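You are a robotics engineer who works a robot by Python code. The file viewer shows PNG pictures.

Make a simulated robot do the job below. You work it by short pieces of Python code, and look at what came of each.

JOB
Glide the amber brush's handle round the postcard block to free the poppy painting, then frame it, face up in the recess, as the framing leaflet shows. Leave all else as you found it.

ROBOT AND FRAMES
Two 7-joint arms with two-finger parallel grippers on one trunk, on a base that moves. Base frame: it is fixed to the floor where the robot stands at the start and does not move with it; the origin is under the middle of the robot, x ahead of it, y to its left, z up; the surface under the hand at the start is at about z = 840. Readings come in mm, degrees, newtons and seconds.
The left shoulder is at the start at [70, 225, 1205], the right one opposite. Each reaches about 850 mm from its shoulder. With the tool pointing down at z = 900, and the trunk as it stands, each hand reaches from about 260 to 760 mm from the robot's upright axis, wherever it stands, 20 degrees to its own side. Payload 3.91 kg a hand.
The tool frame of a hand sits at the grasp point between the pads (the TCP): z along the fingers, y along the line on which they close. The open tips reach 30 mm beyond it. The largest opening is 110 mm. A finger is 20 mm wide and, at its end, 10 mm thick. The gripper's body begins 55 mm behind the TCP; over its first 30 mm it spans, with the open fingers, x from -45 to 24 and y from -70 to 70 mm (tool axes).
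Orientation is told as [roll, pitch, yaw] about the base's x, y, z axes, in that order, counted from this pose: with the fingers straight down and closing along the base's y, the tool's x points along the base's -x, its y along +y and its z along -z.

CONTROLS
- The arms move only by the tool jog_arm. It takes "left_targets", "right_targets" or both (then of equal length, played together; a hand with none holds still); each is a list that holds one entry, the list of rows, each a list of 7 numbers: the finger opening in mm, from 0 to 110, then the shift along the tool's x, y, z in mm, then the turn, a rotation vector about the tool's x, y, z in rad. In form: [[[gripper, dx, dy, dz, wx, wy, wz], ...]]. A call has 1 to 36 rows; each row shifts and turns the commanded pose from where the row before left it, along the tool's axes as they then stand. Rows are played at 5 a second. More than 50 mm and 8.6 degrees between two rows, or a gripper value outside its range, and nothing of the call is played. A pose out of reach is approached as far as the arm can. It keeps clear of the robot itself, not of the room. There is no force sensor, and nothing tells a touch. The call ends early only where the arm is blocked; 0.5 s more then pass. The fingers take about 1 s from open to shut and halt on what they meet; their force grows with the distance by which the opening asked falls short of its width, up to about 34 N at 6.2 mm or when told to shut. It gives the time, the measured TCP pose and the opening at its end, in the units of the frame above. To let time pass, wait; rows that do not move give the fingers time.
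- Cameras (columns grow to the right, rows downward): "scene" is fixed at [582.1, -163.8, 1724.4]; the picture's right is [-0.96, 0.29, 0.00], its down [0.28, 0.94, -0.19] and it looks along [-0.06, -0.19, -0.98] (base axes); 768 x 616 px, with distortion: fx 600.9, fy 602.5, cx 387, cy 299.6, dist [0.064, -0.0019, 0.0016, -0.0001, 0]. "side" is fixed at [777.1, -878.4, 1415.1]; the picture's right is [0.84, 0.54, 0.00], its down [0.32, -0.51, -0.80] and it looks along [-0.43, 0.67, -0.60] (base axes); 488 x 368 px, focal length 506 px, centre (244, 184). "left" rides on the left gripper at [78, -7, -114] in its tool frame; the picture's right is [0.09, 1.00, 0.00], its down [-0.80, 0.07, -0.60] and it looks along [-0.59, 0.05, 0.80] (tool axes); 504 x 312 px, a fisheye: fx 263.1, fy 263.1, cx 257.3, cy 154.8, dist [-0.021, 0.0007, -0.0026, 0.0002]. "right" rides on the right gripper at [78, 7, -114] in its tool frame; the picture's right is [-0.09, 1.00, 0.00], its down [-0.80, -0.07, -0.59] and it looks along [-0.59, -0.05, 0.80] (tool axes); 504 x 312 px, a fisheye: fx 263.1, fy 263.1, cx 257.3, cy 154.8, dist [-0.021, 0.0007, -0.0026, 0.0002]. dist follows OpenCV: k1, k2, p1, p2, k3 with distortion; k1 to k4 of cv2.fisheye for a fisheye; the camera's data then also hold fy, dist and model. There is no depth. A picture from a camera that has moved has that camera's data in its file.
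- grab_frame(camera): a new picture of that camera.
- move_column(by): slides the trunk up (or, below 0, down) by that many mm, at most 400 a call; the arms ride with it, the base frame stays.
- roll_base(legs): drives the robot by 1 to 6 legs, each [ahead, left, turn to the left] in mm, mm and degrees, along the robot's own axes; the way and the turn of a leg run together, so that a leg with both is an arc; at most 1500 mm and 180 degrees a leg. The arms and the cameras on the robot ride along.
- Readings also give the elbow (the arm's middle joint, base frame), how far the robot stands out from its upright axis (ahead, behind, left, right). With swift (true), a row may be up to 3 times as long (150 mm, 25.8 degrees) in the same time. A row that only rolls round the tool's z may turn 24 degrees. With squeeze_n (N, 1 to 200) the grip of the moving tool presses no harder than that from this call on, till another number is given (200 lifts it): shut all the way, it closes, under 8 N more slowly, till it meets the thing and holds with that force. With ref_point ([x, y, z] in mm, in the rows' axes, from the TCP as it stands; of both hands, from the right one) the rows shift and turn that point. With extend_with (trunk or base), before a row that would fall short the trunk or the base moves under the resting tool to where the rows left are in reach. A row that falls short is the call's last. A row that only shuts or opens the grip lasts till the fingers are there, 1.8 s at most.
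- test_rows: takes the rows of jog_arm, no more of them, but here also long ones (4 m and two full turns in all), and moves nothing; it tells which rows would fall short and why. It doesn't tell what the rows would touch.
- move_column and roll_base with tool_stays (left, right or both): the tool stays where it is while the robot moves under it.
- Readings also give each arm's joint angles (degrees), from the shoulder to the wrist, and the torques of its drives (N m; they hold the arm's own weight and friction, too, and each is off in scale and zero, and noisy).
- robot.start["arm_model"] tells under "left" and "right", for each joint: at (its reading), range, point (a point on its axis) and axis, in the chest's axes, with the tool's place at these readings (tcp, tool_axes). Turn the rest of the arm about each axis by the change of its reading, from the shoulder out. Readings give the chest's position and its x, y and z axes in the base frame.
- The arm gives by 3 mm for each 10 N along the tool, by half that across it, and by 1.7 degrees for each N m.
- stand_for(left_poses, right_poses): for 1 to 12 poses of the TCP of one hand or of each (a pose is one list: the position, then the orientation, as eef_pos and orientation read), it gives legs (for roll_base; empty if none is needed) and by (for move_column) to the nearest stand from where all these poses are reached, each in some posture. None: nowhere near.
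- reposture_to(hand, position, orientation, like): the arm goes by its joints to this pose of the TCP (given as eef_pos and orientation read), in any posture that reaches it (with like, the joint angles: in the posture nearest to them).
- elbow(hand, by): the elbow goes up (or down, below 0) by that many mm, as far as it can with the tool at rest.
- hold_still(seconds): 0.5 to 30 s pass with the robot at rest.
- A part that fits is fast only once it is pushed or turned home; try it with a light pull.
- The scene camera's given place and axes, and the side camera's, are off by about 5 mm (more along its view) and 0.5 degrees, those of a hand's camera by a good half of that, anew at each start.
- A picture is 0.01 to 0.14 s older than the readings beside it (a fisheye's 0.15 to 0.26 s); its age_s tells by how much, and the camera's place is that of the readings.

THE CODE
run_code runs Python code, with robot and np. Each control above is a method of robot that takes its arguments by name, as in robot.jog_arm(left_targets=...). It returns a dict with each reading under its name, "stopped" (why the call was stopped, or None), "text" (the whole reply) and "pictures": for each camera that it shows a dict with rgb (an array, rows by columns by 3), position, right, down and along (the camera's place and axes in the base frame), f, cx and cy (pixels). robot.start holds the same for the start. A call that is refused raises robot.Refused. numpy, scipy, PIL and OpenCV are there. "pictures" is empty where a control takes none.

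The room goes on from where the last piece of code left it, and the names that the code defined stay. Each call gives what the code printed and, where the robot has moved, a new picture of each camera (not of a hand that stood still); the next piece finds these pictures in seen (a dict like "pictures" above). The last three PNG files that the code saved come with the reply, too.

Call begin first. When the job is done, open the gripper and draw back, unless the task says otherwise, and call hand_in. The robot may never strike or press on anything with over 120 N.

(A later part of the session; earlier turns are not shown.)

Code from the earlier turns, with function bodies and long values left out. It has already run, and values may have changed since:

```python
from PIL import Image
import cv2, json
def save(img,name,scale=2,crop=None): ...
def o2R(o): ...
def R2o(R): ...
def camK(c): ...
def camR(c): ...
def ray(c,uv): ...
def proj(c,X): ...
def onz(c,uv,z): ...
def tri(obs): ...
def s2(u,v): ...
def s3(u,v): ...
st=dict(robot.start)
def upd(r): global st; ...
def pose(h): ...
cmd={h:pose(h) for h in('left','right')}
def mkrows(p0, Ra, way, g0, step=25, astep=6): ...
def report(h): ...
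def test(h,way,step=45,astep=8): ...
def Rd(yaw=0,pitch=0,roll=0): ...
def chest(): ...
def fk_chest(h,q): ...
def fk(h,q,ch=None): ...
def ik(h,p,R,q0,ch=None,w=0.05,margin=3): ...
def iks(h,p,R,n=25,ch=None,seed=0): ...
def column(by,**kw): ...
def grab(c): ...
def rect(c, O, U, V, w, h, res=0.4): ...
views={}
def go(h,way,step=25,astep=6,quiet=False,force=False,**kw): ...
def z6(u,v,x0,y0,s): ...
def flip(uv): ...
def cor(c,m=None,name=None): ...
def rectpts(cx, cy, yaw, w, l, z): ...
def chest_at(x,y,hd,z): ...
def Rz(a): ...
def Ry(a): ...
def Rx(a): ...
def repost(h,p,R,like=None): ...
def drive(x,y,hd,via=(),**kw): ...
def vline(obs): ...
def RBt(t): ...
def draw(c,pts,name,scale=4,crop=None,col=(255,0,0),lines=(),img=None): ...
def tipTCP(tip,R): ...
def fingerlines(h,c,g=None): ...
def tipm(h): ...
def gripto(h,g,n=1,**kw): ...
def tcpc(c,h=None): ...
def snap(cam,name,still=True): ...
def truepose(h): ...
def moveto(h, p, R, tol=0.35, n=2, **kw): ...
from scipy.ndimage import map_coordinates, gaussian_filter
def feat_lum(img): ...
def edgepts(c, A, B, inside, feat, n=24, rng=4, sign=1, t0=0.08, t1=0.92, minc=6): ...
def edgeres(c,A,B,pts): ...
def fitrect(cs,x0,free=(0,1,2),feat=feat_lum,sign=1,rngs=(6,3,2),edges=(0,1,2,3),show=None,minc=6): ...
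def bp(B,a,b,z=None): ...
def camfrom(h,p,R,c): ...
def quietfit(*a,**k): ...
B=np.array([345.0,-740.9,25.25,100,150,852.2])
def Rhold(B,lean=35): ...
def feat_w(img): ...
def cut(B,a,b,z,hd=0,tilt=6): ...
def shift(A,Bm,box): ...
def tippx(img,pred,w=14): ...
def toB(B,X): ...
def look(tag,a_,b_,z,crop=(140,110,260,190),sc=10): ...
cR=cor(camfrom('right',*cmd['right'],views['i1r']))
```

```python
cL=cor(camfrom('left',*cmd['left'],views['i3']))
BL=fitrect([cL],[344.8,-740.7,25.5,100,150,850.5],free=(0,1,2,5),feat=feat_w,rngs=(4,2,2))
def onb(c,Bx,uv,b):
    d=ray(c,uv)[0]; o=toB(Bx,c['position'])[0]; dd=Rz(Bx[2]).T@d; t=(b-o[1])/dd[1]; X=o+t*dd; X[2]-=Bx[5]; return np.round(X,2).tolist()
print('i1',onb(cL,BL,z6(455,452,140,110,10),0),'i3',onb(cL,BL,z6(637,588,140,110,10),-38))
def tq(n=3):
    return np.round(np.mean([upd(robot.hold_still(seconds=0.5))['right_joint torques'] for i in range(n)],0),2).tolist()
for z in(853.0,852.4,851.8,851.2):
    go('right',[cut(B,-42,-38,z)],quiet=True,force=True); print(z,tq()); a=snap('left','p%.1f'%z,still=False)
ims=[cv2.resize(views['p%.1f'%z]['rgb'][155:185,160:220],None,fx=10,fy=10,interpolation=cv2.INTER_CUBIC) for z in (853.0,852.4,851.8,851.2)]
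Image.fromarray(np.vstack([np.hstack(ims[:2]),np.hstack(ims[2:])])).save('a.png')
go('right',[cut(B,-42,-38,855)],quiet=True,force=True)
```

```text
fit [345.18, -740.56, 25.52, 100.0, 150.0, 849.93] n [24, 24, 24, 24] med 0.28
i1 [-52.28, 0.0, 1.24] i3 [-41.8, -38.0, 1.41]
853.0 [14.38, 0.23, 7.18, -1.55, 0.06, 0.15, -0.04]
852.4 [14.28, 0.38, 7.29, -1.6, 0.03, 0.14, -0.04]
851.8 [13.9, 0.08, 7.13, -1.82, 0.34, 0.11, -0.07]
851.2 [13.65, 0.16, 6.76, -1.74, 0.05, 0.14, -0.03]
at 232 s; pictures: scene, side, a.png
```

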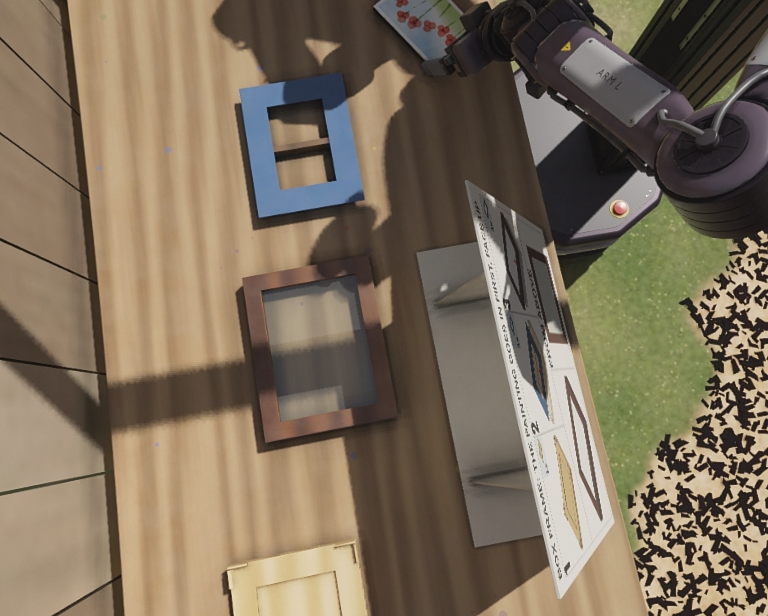

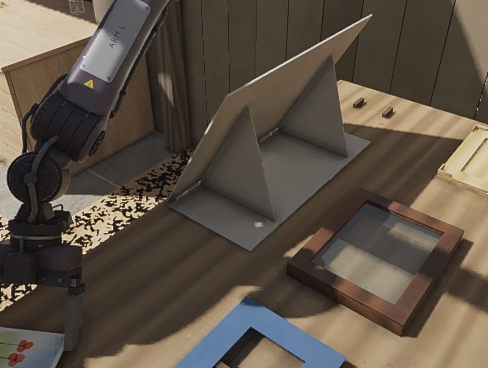

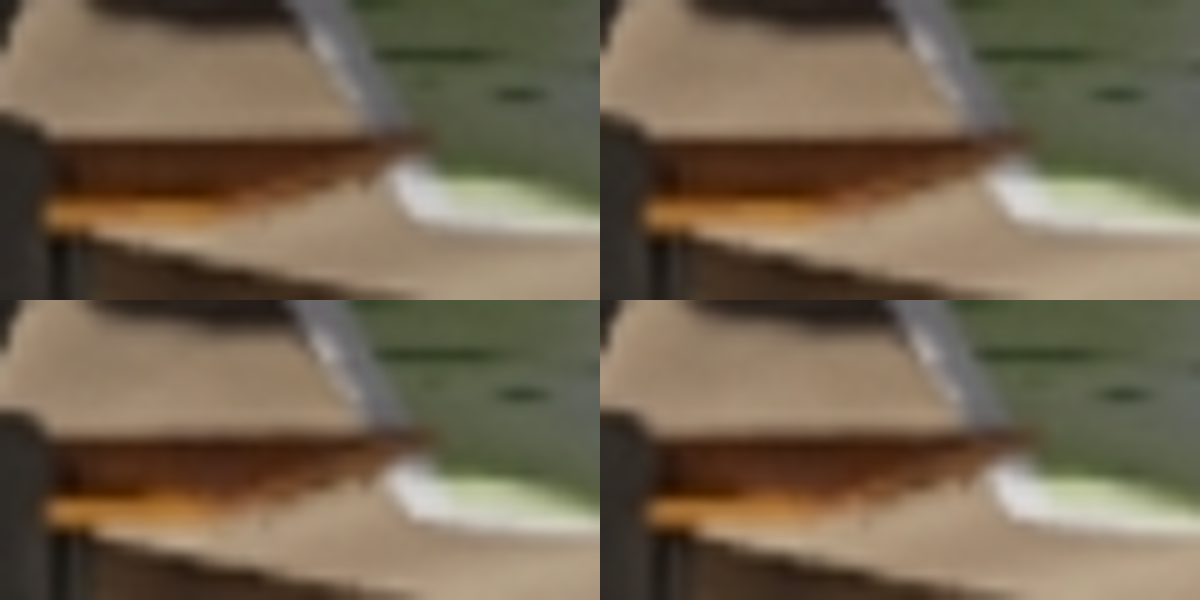

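```python
def gam(A,g=0.7): return np.clip(255*(A/255.)**g,0,255).astype(np.uint8)
def tile(tag,txt,lc=(150,135,240,185),rc=(215,150,305,200),sc=6):
    a=snap('left',tag); b=snap('right',tag+'r',still=False)
    T=np.hstack([gam(cv2.resize(v['rgb'][c[1]:c[3],c[0]:c[2]],None,fx=sc,fy=sc,interpolation=cv2.INTER_CUBIC)) for v,c in((a,lc),(b,rc))])
    T=np.ascontiguousarray(T); cv2.putText(T,txt,(5,20),cv2.FONT_HERSHEY_SIMPLEX,.6,(255,255,0),2); return T
go('right',[cut(B,-42,-38,857),cut(B,-56,-38,857),cut(B,-56,0,857),cut(B,-54,0,853.3)],quiet=True,force=True,step=8)
Ts=[]
for a_ in(-49.5,-46,-42,-38):
    go('right',[cut(B,a_,0,853.3)],quiet=True,force=True,step=2); Ts.append(tile('j%d'%a_,'a=%.1f'%a_)); print(a_,st['right_joint torques'],st['left_joint torques'])
Image.fromarray(np.vstack(Ts)).save('a.png')
```

```text
-49.5 [14.41, 0.63, 7.54, -1.12, 0.01, 0.16, -0.03] [9.61, 1.63, 5.55, 3.1, 0.93, 0.06, -0.06]
-46 [14.63, 0.2, 7.68, -1.24, 0.02, 0.13, -0.02] [10.19, 1.22, 5.91, 3.48, 0.8, 0.22, -0.02]
-42 [14.65, 0.27, 7.73, -1.38, 0.02, 0.12, -0.01] [10.43, 1.58, 5.97, 3.79, 0.58, 0.4, 0.21]
-38 [14.8, 0.8, 7.83, -1.4, 0.05, 0.15, -0.02] [9.99, 1.22, 5.95, 3.56, 0.85, 0.15, 0.12]
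at 239 s; pictures: scene, right, side, a.png
```

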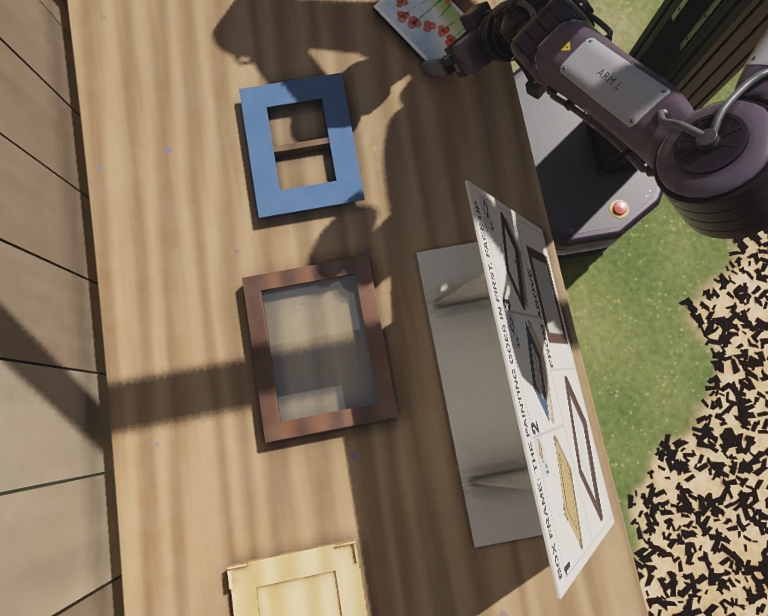

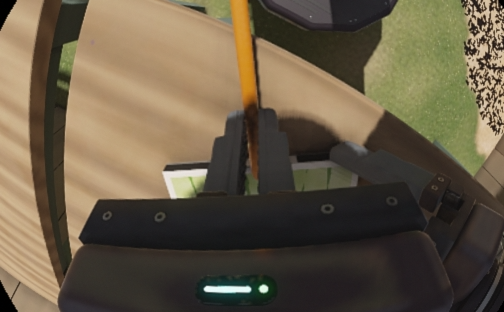

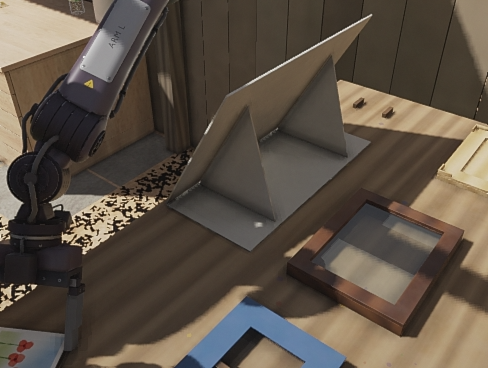

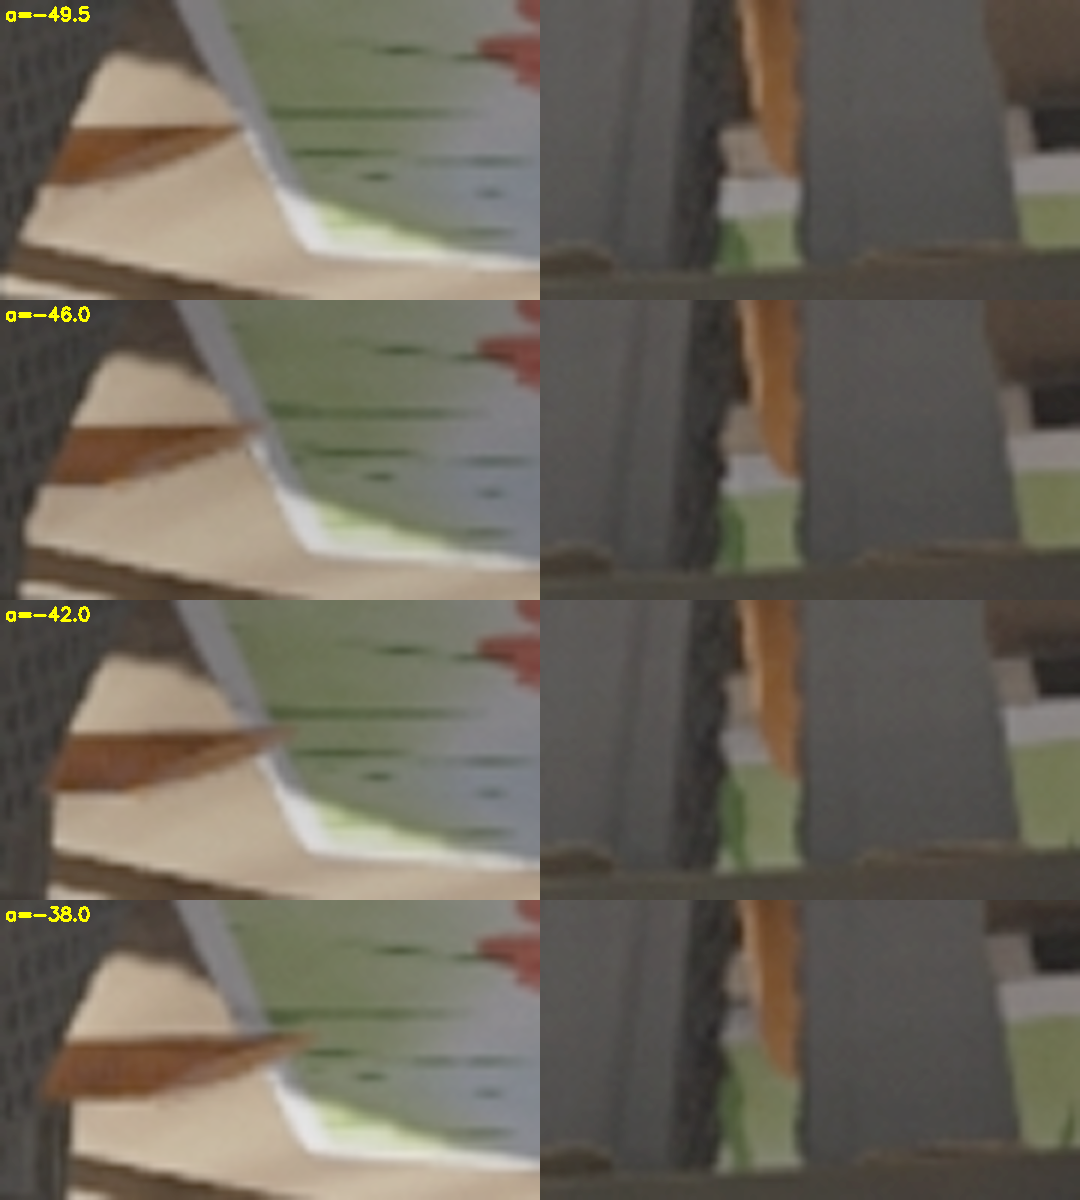

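```python
go('right',[cut(B,-38,0,855),cut(B,-55,0,855),cut(B,-54,0,852.2)],quiet=True,force=True,step=5)
Ts=[tile('k0','a=-54 z=852.2')]
for a_ in(-51,-49,-47):
    go('right',[cut(B,a_,0,852.2)],quiet=True,force=True,step=2); Ts.append(tile('k%d'%a_,'a=%.1f'%a_)); print(a_,st['right_joint torques'],st['left_joint torques'])
Image.fromarray(np.vstack(Ts)).save('a.png')
```

```text
-51 [14.61, 0.6, 7.58, -1.24, 0.0, 0.19, -0.03] [10.07, 1.18, 6.2, 3.85, 1.21, 0.03, -0.06]
-49 [14.21, 0.23, 7.72, -1.06, 0.05, 0.13, -0.04] [9.81, 1.51, 6.18, 3.57, 1.13, 0.03, 0.1]
-47 [14.59, 0.35, 7.57, -1.36, 0.0, 0.14, -0.01] [10.21, 1.64, 6.26, 3.48, 1.01, 0.22, 0.02]
at 244 s; pictures: scene, right, side, a.png
```

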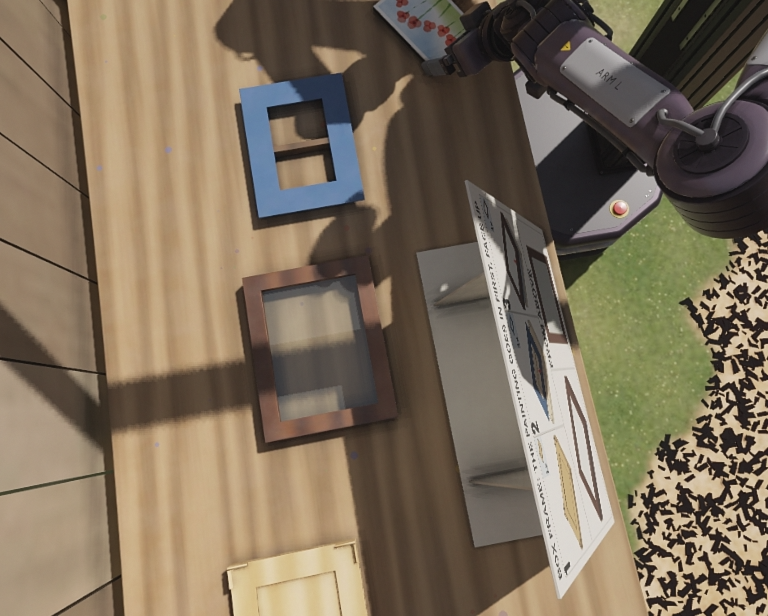

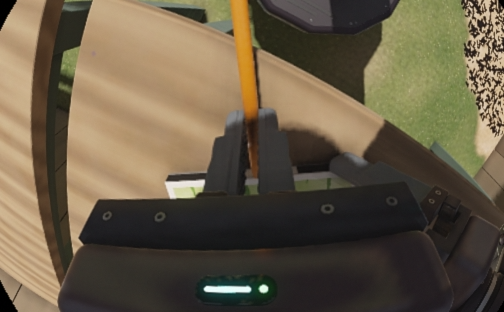

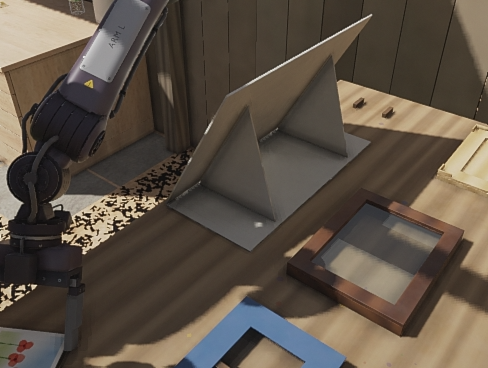

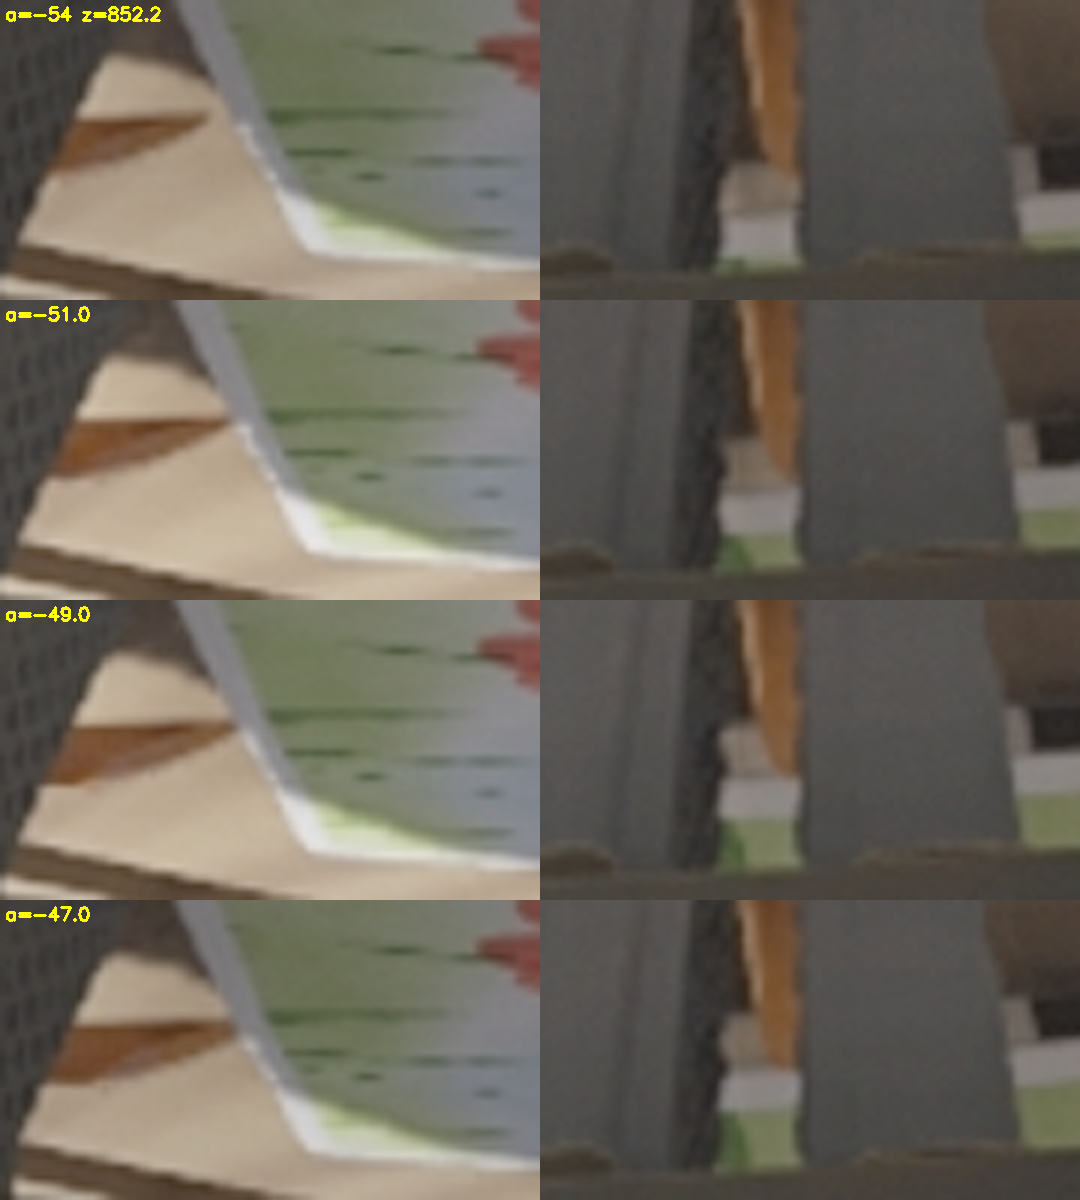

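```python
Ts=[]
for a_,b_ in((-44,0),(-41,0),(-41,-8),(-41,-16)):
    go('right',[cut(B,a_,b_,852.0)],quiet=True,force=True,step=2); Ts.append(tile('l%d%d'%(a_,b_),'a=%.1f b=%.1f'%(a_,b_))); print(a_,b_,st['right_joint torques'],st['left_joint torques'])
Image.fromarray(np.vstack(Ts)).save('a.png')
```

```text
-44 0 [14.28, 0.27, 7.51, -0.81, 0.12, 0.2, -0.01] [10.28, 1.03, 6.23, 3.38, 0.62, 0.16, 0.22]
-41 0 [14.62, 0.06, 7.79, -1.6, 0.28, -0.01, -0.08] [10.33, 0.59, 6.42, 4.39, 0.77, 0.08, 0.04]
-41 -8 [15.34, 0.67, 7.8, -1.36, 0.0, 0.07, -0.04] [10.5, 1.24, 5.99, 3.63, 0.56, 0.51, 0.11]
-41 -16 [14.61, 0.24, 7.26, -1.43, -0.16, 0.08, 0.03] [9.87, 1.53, 5.3, 3.56, 0.95, -0.14, -0.08]
at 250 s; pictures: scene, right, side, a.png
```

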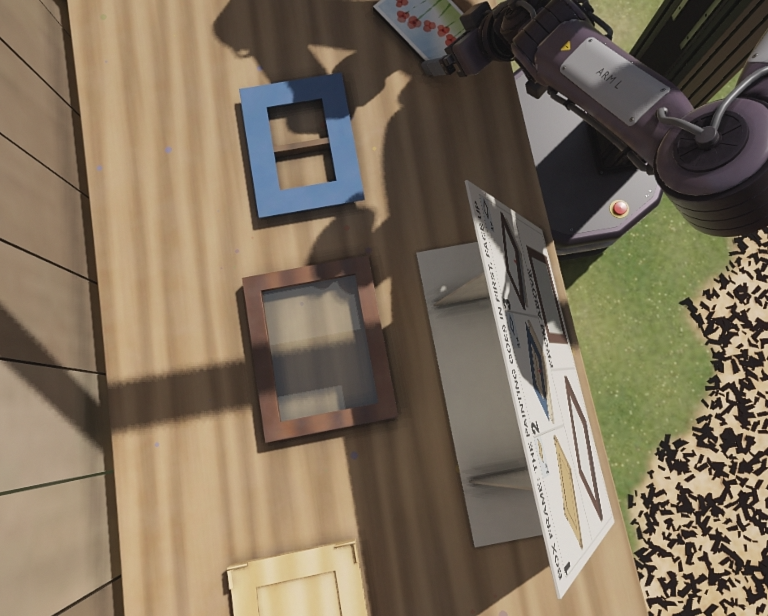

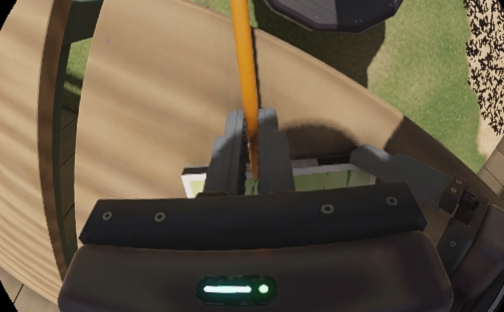

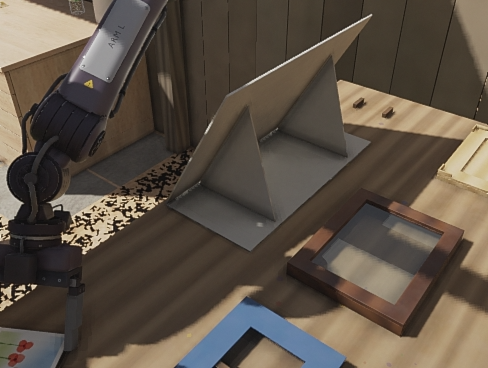

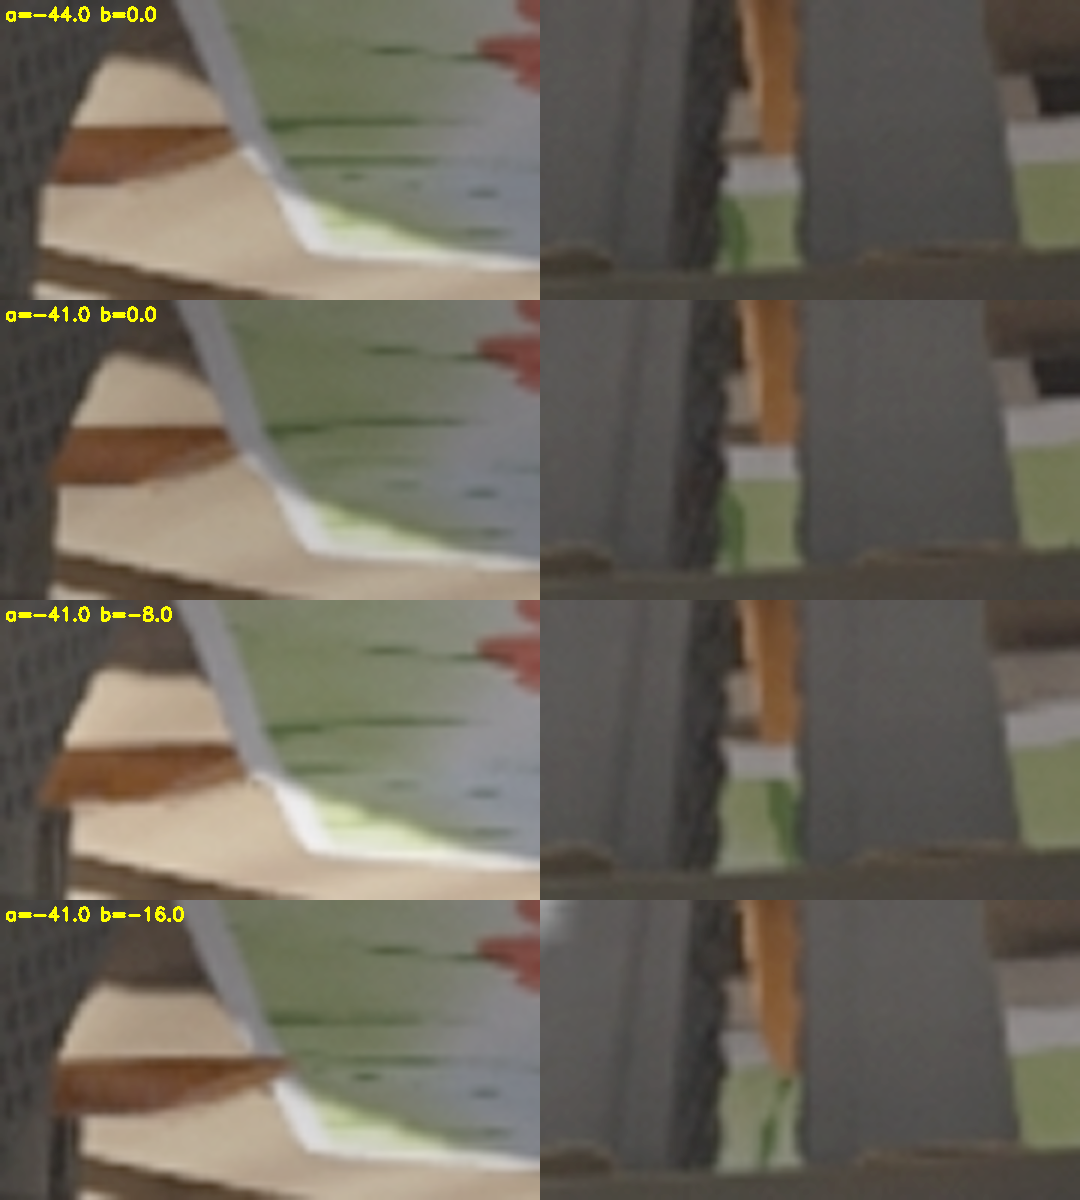

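```python
def under_row(img,c0,c1,r0,r1):
    f=img.astype(float); L=f.sum(2)/3; rows=[]
    for c_ in range(c0,c1):
        p=L[r0:r1,c_]; g=p[:-1]-p[1:]; j=np.argmax(g); w=np.clip(g[max(j-1,0):j+2],0,None); rows.append(r0+.5+np.dot(w,np.arange(max(j-1,0),max(j-1,0)+len(w)))/w.sum())
    return round(float(np.mean(rows)),2)
go('right',[cut(B,-41,-16,854),cut(B,-55,-16,854),cut(B,-55,0,854),cut(B,-54,0,852.0)],quiet=True,force=True,step=6)
go('right',[cut(B,-44,0,852.0)],quiet=True,force=True,step=2)
Ts=[]
for z in(852,851.2,850.4,849.6):
    go('right',[cut(B,-44,0,z)],quiet=True,force=True); t_=tq(); Ts.append(tile('m%.1f'%z,'z=%.1f'%z))
    im=views['m%.1f'%z]['rgb']
    print(z,t_,under_row(im,168,185,151,160),shift(views['m852.0']['rgb'],im,(245,160,292,179)),shift(views['m852.0r']['rgb'],views['m%.1fr'%z]['rgb'],(160,168,205,192)))
Image.fromarray(np.vstack(Ts)).save('a.png')
```

```text
852 [14.09, 0.1, 7.44, -1.23, 0.12, 0.16, -0.06] 155.45 [0.0, 0.0, 1.0] [0.0, 0.0, 1.0]
851.2 [14.09, 0.14, 7.33, -1.28, 0.05, 0.16, -0.02] 155.45 [-0.01, 0.01, 1.0] [-0.04, -0.03, 1.0]
850.4 [13.55, -0.31, 7.34, -1.52, 0.37, 0.14, -0.1] 155.34 [-0.01, 0.03, 1.0] [-0.42, -0.14, 1.0]
849.6 [13.51, -0.06, 7.1, -1.25, 0.2, 0.21, -0.05] 155.21 [-0.04, 0.05, 1.0] [-0.67, -0.33, 0.99]
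at 262 s; pictures: scene, right, side, a.png
```

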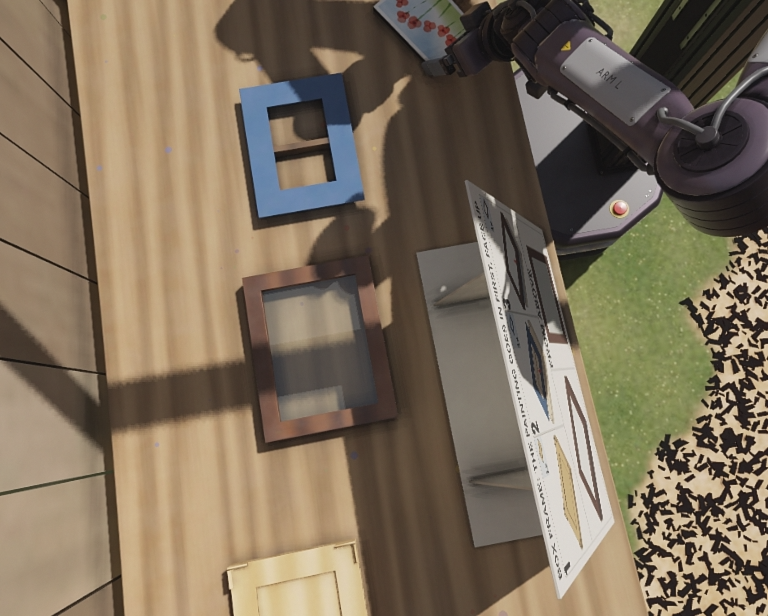

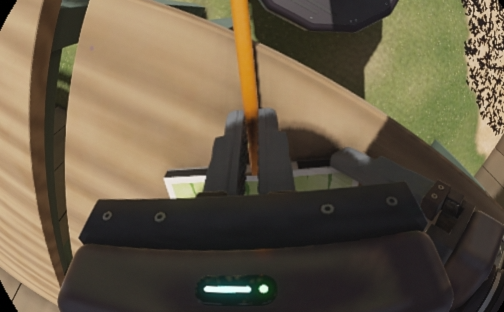

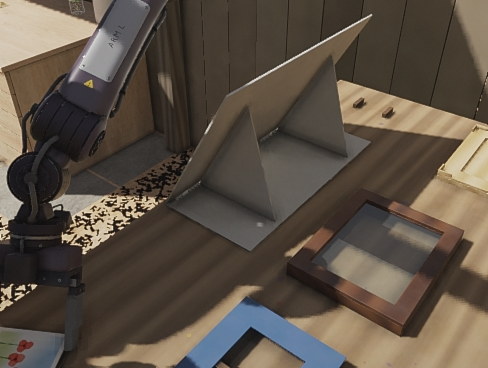

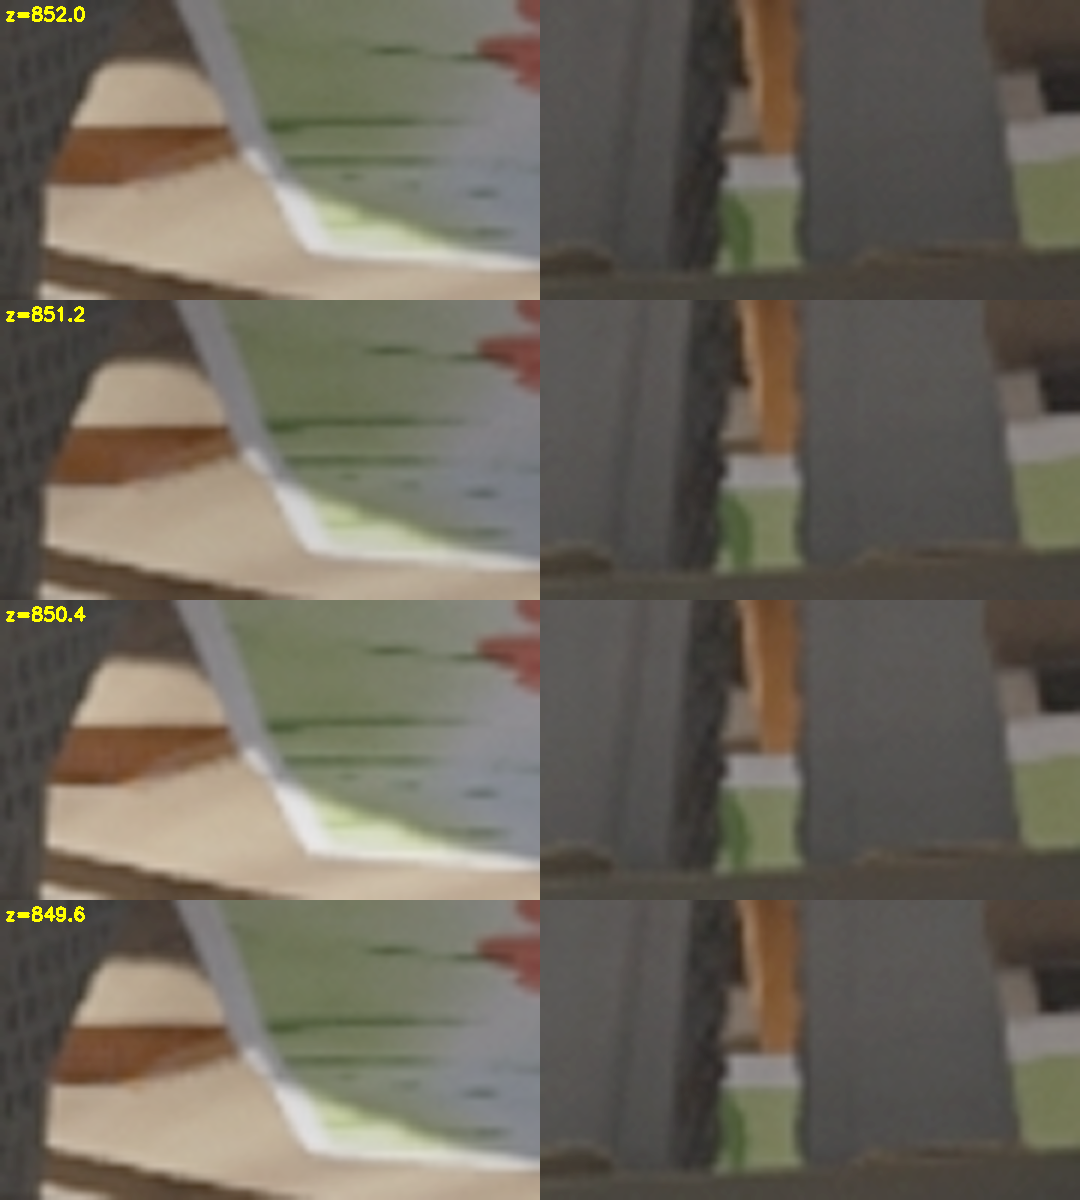

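```python
def tiph(tag,a_,b_):
    v=views[tag]; c=cor(camfrom('left',*cmd['left'],v))
    Bx=quietfit([c],BL,free=(0,1,2,5),feat=feat_w,rngs=(2,2))
    aa=np.linspace(-66,-56,8); out=[]
    F=v['rgb'].astype(float)[...,2]
    for x_ in aa:
        hs=np.arange(-3,5,.1); X=np.array([bp(Bx,x_,b_,Bx[5]+h+(a_-x_)*np.tan(np.radians(6))) for h in hs]); uv=proj(c,X)
        p=map_coordinates(F,[uv[:,1],uv[:,0]],order=1); mid=(p[:8].mean()+p.min())/2; out.append(hs[np.argmax(p<mid)])
    return round(float(np.median(out)),2),round(Bx[5],2)
for t in[('i1',-54,0),('i2',-47.5,0),('i3',-42,-38),('p851.2',-42,-38),('j-49',-49.5,0),('j-46',-46,0),('j-42',-42,0),('j-38',-38,0),('k0',-54,0),('k-51',-51,0),('k-49',-49,0),('k-47',-47,0),('l-440',-44,0),('l-410',-41,0),('l-41-8',-41,-8),('l-41-16',-41,-16),('m852.0',-44,0),('m850.4',-44,0),('m849.6',-44,0)]:
    print(t,tiph(*t))
```

```text
('i1', -54, 0) (0.95, np.float64(849.91))
('i2', -47.5, 0) (1.2, np.float64(850.81))
('i3', -42, -38) (1.0, np.float64(849.93))
('p851.2', -42, -38) (0.5, np.float64(849.94))
('j-49', -49.5, 0) (1.5, np.float64(849.82))
('j-46', -46, 0) (1.05, np.float64(849.74))
('j-42', -42, 0) (1.6, np.float64(849.78))
('j-38', -38, 0) (2.0, np.float64(849.77))
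('k0', -54, 0) (0.4, np.float64(849.94))
('k-51', -51, 0) (0.4, np.float64(850.19))
('k-49', -49, 0) (0.95, np.float64(849.97))
('k-47', -47, 0) (0.3, np.float64(850.26))
('l-440', -44, 0) (0.35, np.float64(850.79))
('l-410', -41, 0) (0.3, np.float64(850.21))
('l-41-8', -41, -8) (0.5, np.float64(850.15))
('l-41-16', -41, -16) (0.1, np.float64(849.95))
('m852.0', -44, 0) (0.5, np.float64(850.78))
('m850.4', -44, 0) (0.3, np.float64(850.95))
('m849.6', -44, 0) (0.5, np.float64(850.04))
at 262 s; pictures: none, as the robot has not moved
```

```python
def big(tag,c,sc=12,g=.7): return gam(cv2.resize(views[tag]['rgb'][c[1]:c[3],c[0]:c[2]],None,fx=sc,fy=sc,interpolation=cv2.INTER_CUBIC),g)
c_=(175,140,240,182)
Image.fromarray(np.vstack([np.hstack([big('k0',c_),big('l-41-8',c_)]),np.hstack([big('l-41-16',c_),big('i3',c_)])])).save('a.png')
c_=(165,140,385,198)
Image.fromarray(np.vstack([big(t,c_,7) for t in('l-41-8r','l-41-16r','i3r')])).save('b.png')
```

```text
at 262 s; pictures: a.png, b.png
```

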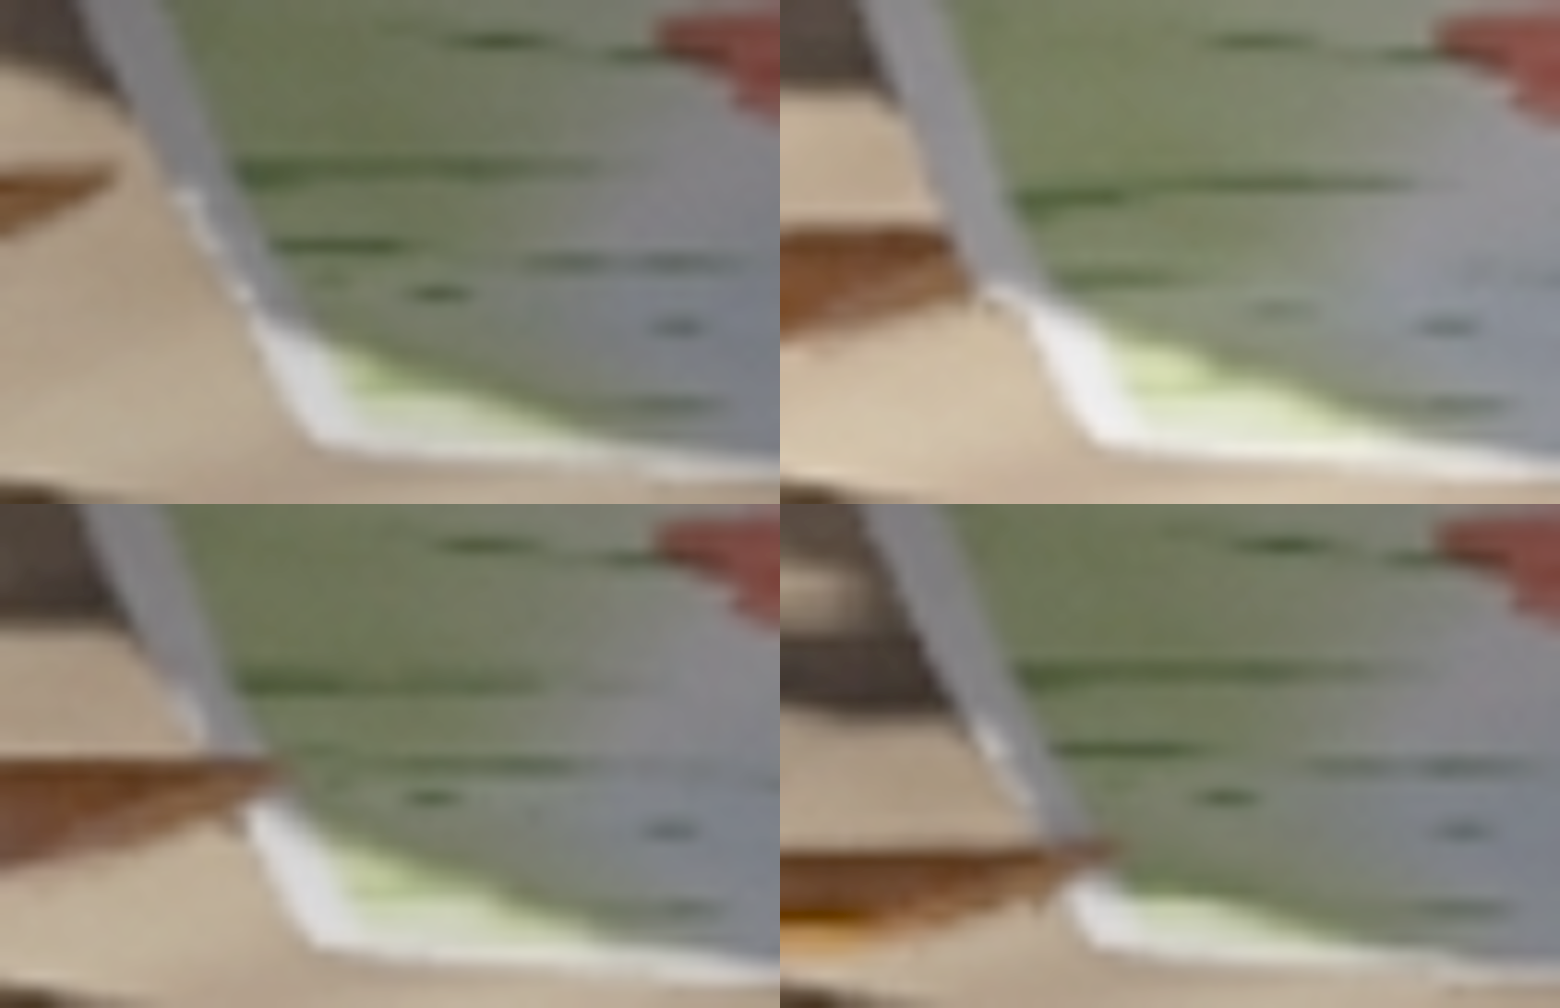

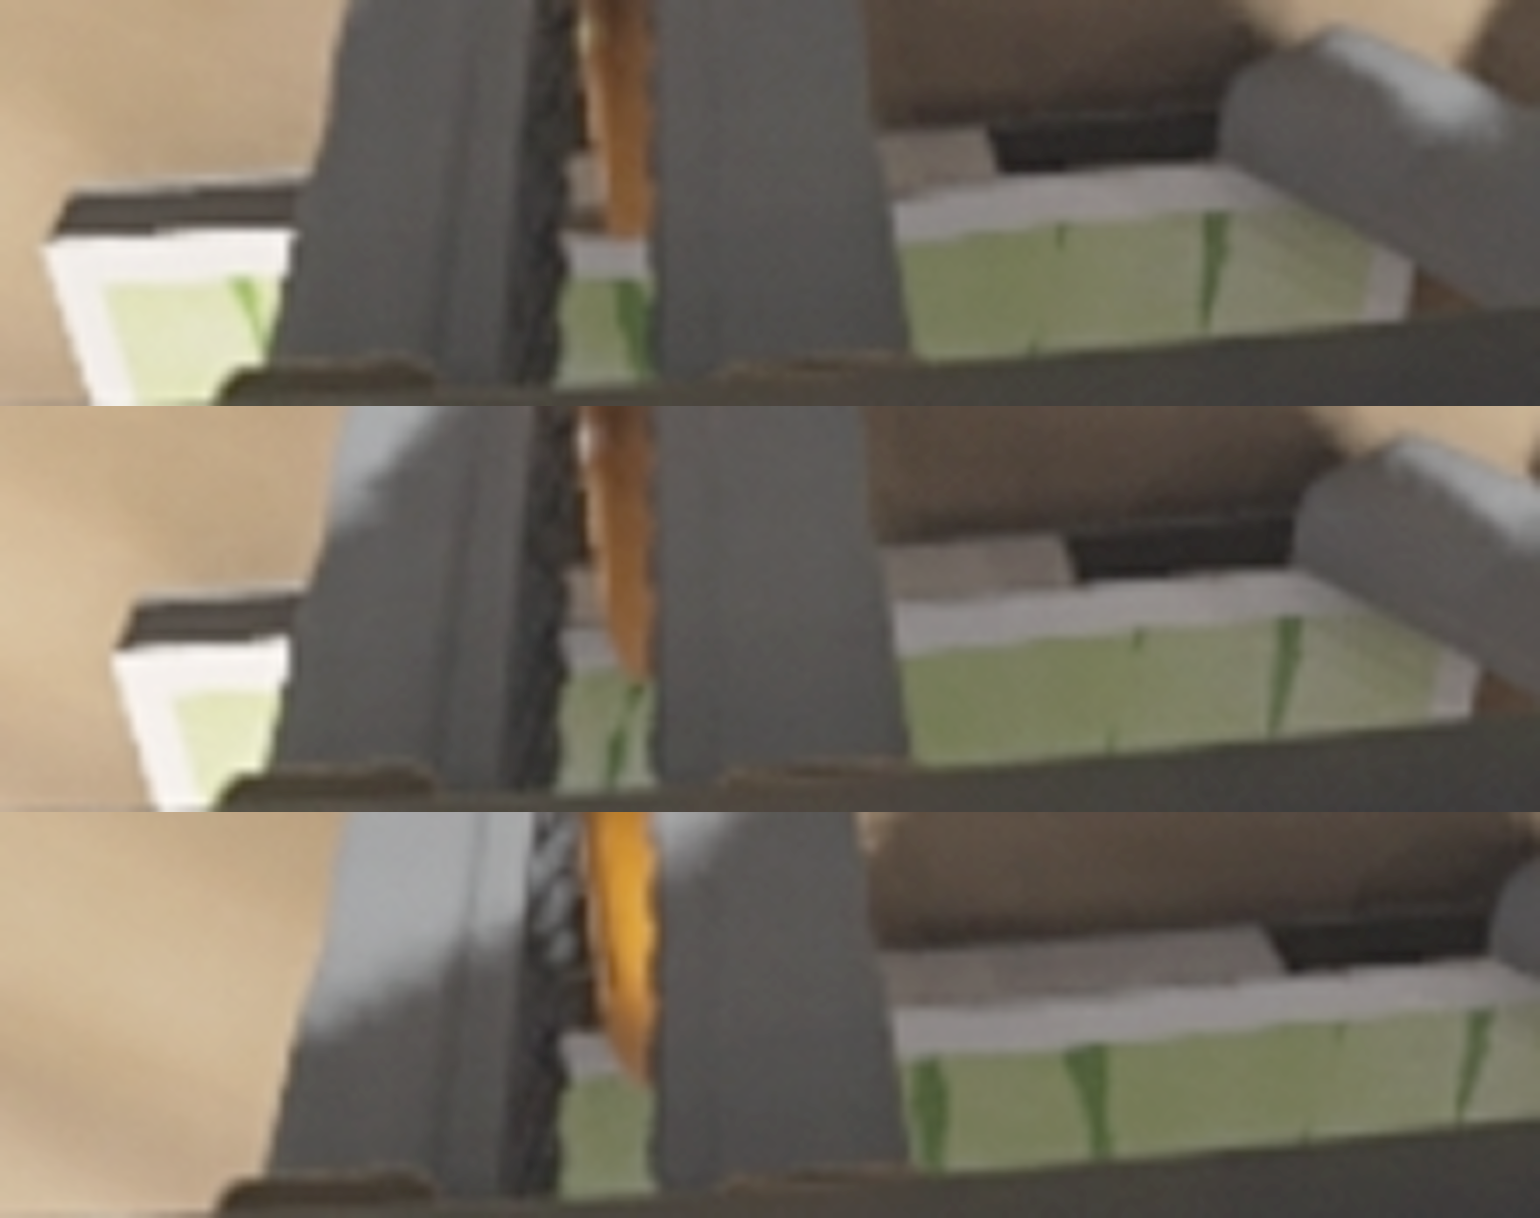

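```python
def tile2(tag,txt,lc=(170,142,230,180),rc=(235,160,275,198),sc=7): return tile(tag,txt,lc,rc,sc)
def montage(Ts,n=2,name='a.png'):
    while len(Ts)%n: Ts=Ts+[np.zeros_like(Ts[0])]
    Image.fromarray(np.vstack([np.hstack(Ts[i:i+n]) for i in range(0,len(Ts),n)])).save(name)
Ts=[]
for b_ in(-6,-9,-11,-13,-15,-17,-19,-21):
    go('right',[cut(B,-44,b_,850.8)],quiet=True,force=True,step=1.5); Ts.append(tile2('n%d'%b_,'b=%.1f'%b_)); print(b_,st['right_joint torques'])
montage(Ts)
```

```text
-6 [14.34, 1.16, 6.41, -1.76, -0.45, 0.04, 0.07]
-9 [14.15, 0.1, 6.77, -1.37, -0.27, 0.07, 0.05]
-11 [14.49, -0.04, 7.91, -1.29, 0.09, 0.06, 0.01]
-13 [14.78, 0.63, 7.78, -1.18, 0.09, 0.07, -0.02]
-15 [14.97, 0.24, 7.8, -1.49, 0.02, 0.04, -0.03]
-17 [14.81, 0.11, 7.67, -1.23, 0.02, 0.09, -0.06]
-19 [14.85, 0.28, 7.82, -1.43, 0.03, 0.12, -0.05]
-21 [14.77, 0.54, 7.5, -1.07, 0.0, 0.1, -0.03]
at 273 s; pictures: scene, right, side, a.png
```

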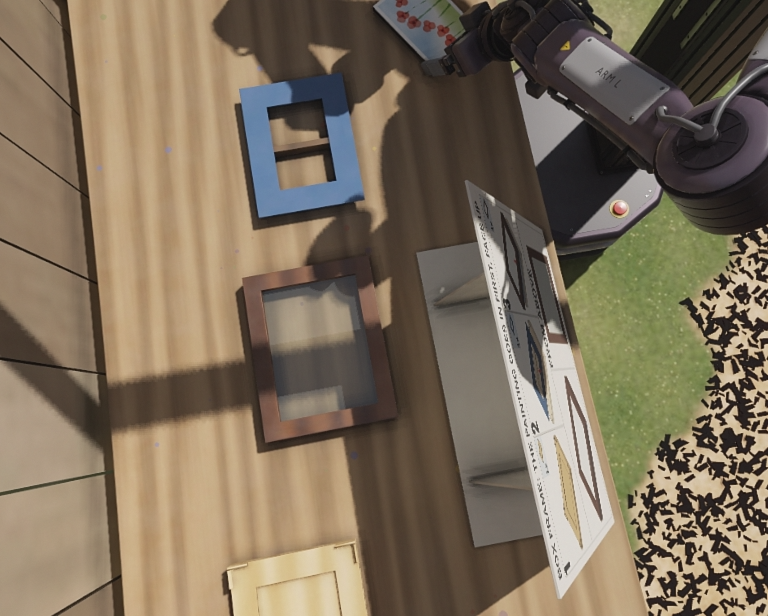

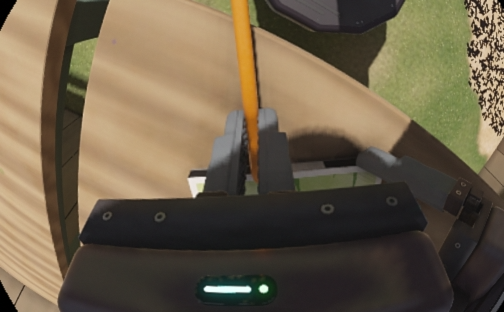

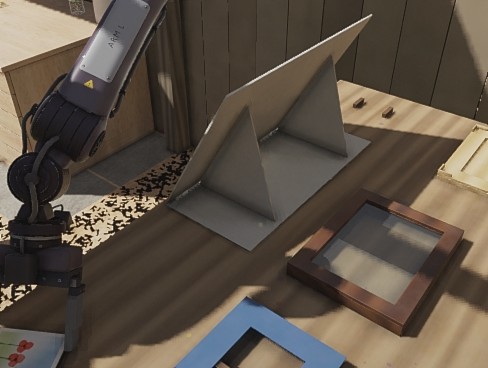

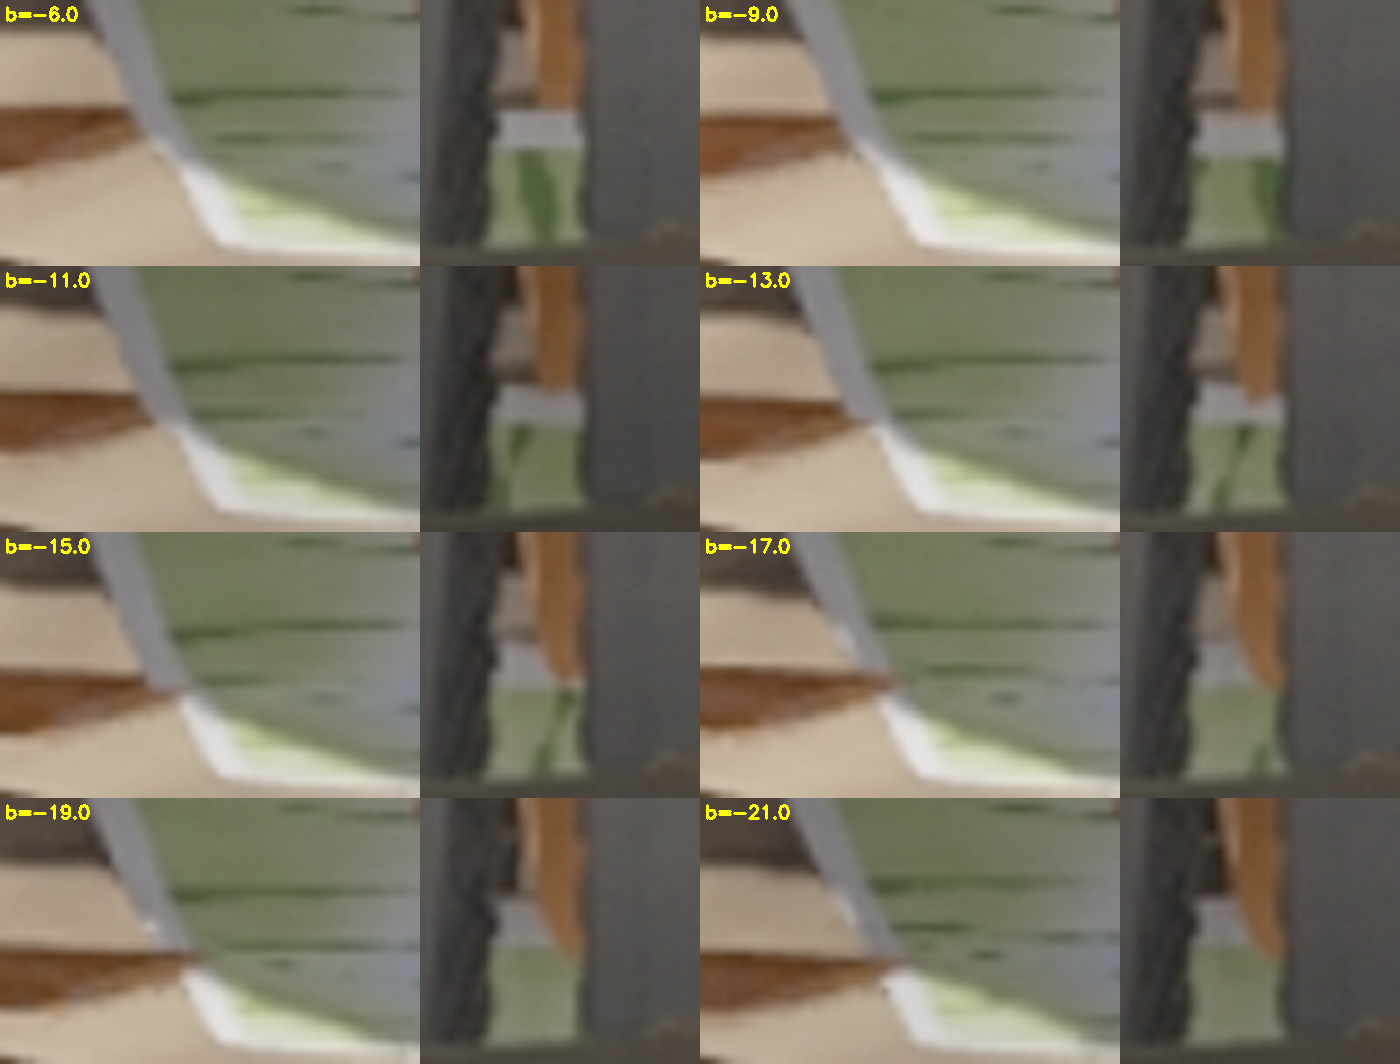

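```python
Ts=[]
for b_ in(-25,-30,-36,-44,-52,-40,-28,-16):
    go('right',[cut(B,-43,b_,850.8)],quiet=True,force=True,step=2); t_=st['right_joint torques']; tl=st['left_joint torques']; Ts.append(tile2('o%d'%b_,'b=%.1f'%b_)); print(b_,t_,tl,st['right_joint torques'])
montage(Ts)
```

```text
-25 [14.87, 0.65, 7.6, -1.45, 0.1, 0.18, -0.07] [10.07, 1.63, 5.88, 3.98, 0.7, 0.43, 0.15] [14.82, -0.22, 7.56, -1.33, 0.0, 0.13, -0.03]
-30 [14.96, 0.63, 7.53, -1.52, 0.06, 0.2, -0.04] [10.03, 1.7, 6.23, 3.82, 1.19, 0.07, -0.07] [15.14, -0.23, 7.83, -1.27, 0.01, 0.16, -0.01]
-36 [15.17, 0.71, 7.53, -0.92, 0.03, 0.14, -0.04] [10.39, 1.21, 6.0, 4.2, 0.77, 0.42, 0.17] [14.78, -0.01, 7.44, -1.48, 0.02, 0.16, 0.0]
-44 [15.24, 0.57, 7.7, -1.56, -0.07, 0.19, -0.07] [10.03, 0.59, 5.9, 3.82, 1.08, 0.27, -0.02] [14.44, 0.68, 7.47, -1.35, 0.07, 0.07, -0.03]
-52 [14.7, 0.44, 7.28, -1.78, 0.08, 0.15, -0.06] [10.2, 1.34, 6.1, 3.99, 1.19, 0.06, 0.07] [15.09, 0.56, 7.62, -1.28, 0.03, 0.15, -0.02]
-40 [15.31, -0.56, 7.86, -1.18, -0.12, 0.17, 0.01] [10.01, 1.0, 5.79, 3.51, 1.19, 0.09, 0.0] [15.01, 0.14, 7.6, -1.48, 0.0, 0.1, -0.04]
-28 [14.53, 0.83, 7.51, -0.99, 0.02, 0.08, 0.02] [10.14, 1.27, 6.07, 4.07, 1.26, 0.09, 0.03] [14.94, -0.15, 7.82, -1.41, -0.09, 0.24, 0.01]
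-16 [14.98, 0.59, 7.85, -1.02, -0.02, 0.12, 0.07] [10.13, 1.33, 5.77, 3.51, 1.21, -0.02, -0.03] [14.94, 0.53, 7.69, -1.28, 0.03, 0.17, -0.03]
at 286 s; pictures: scene, right, side, a.png
```

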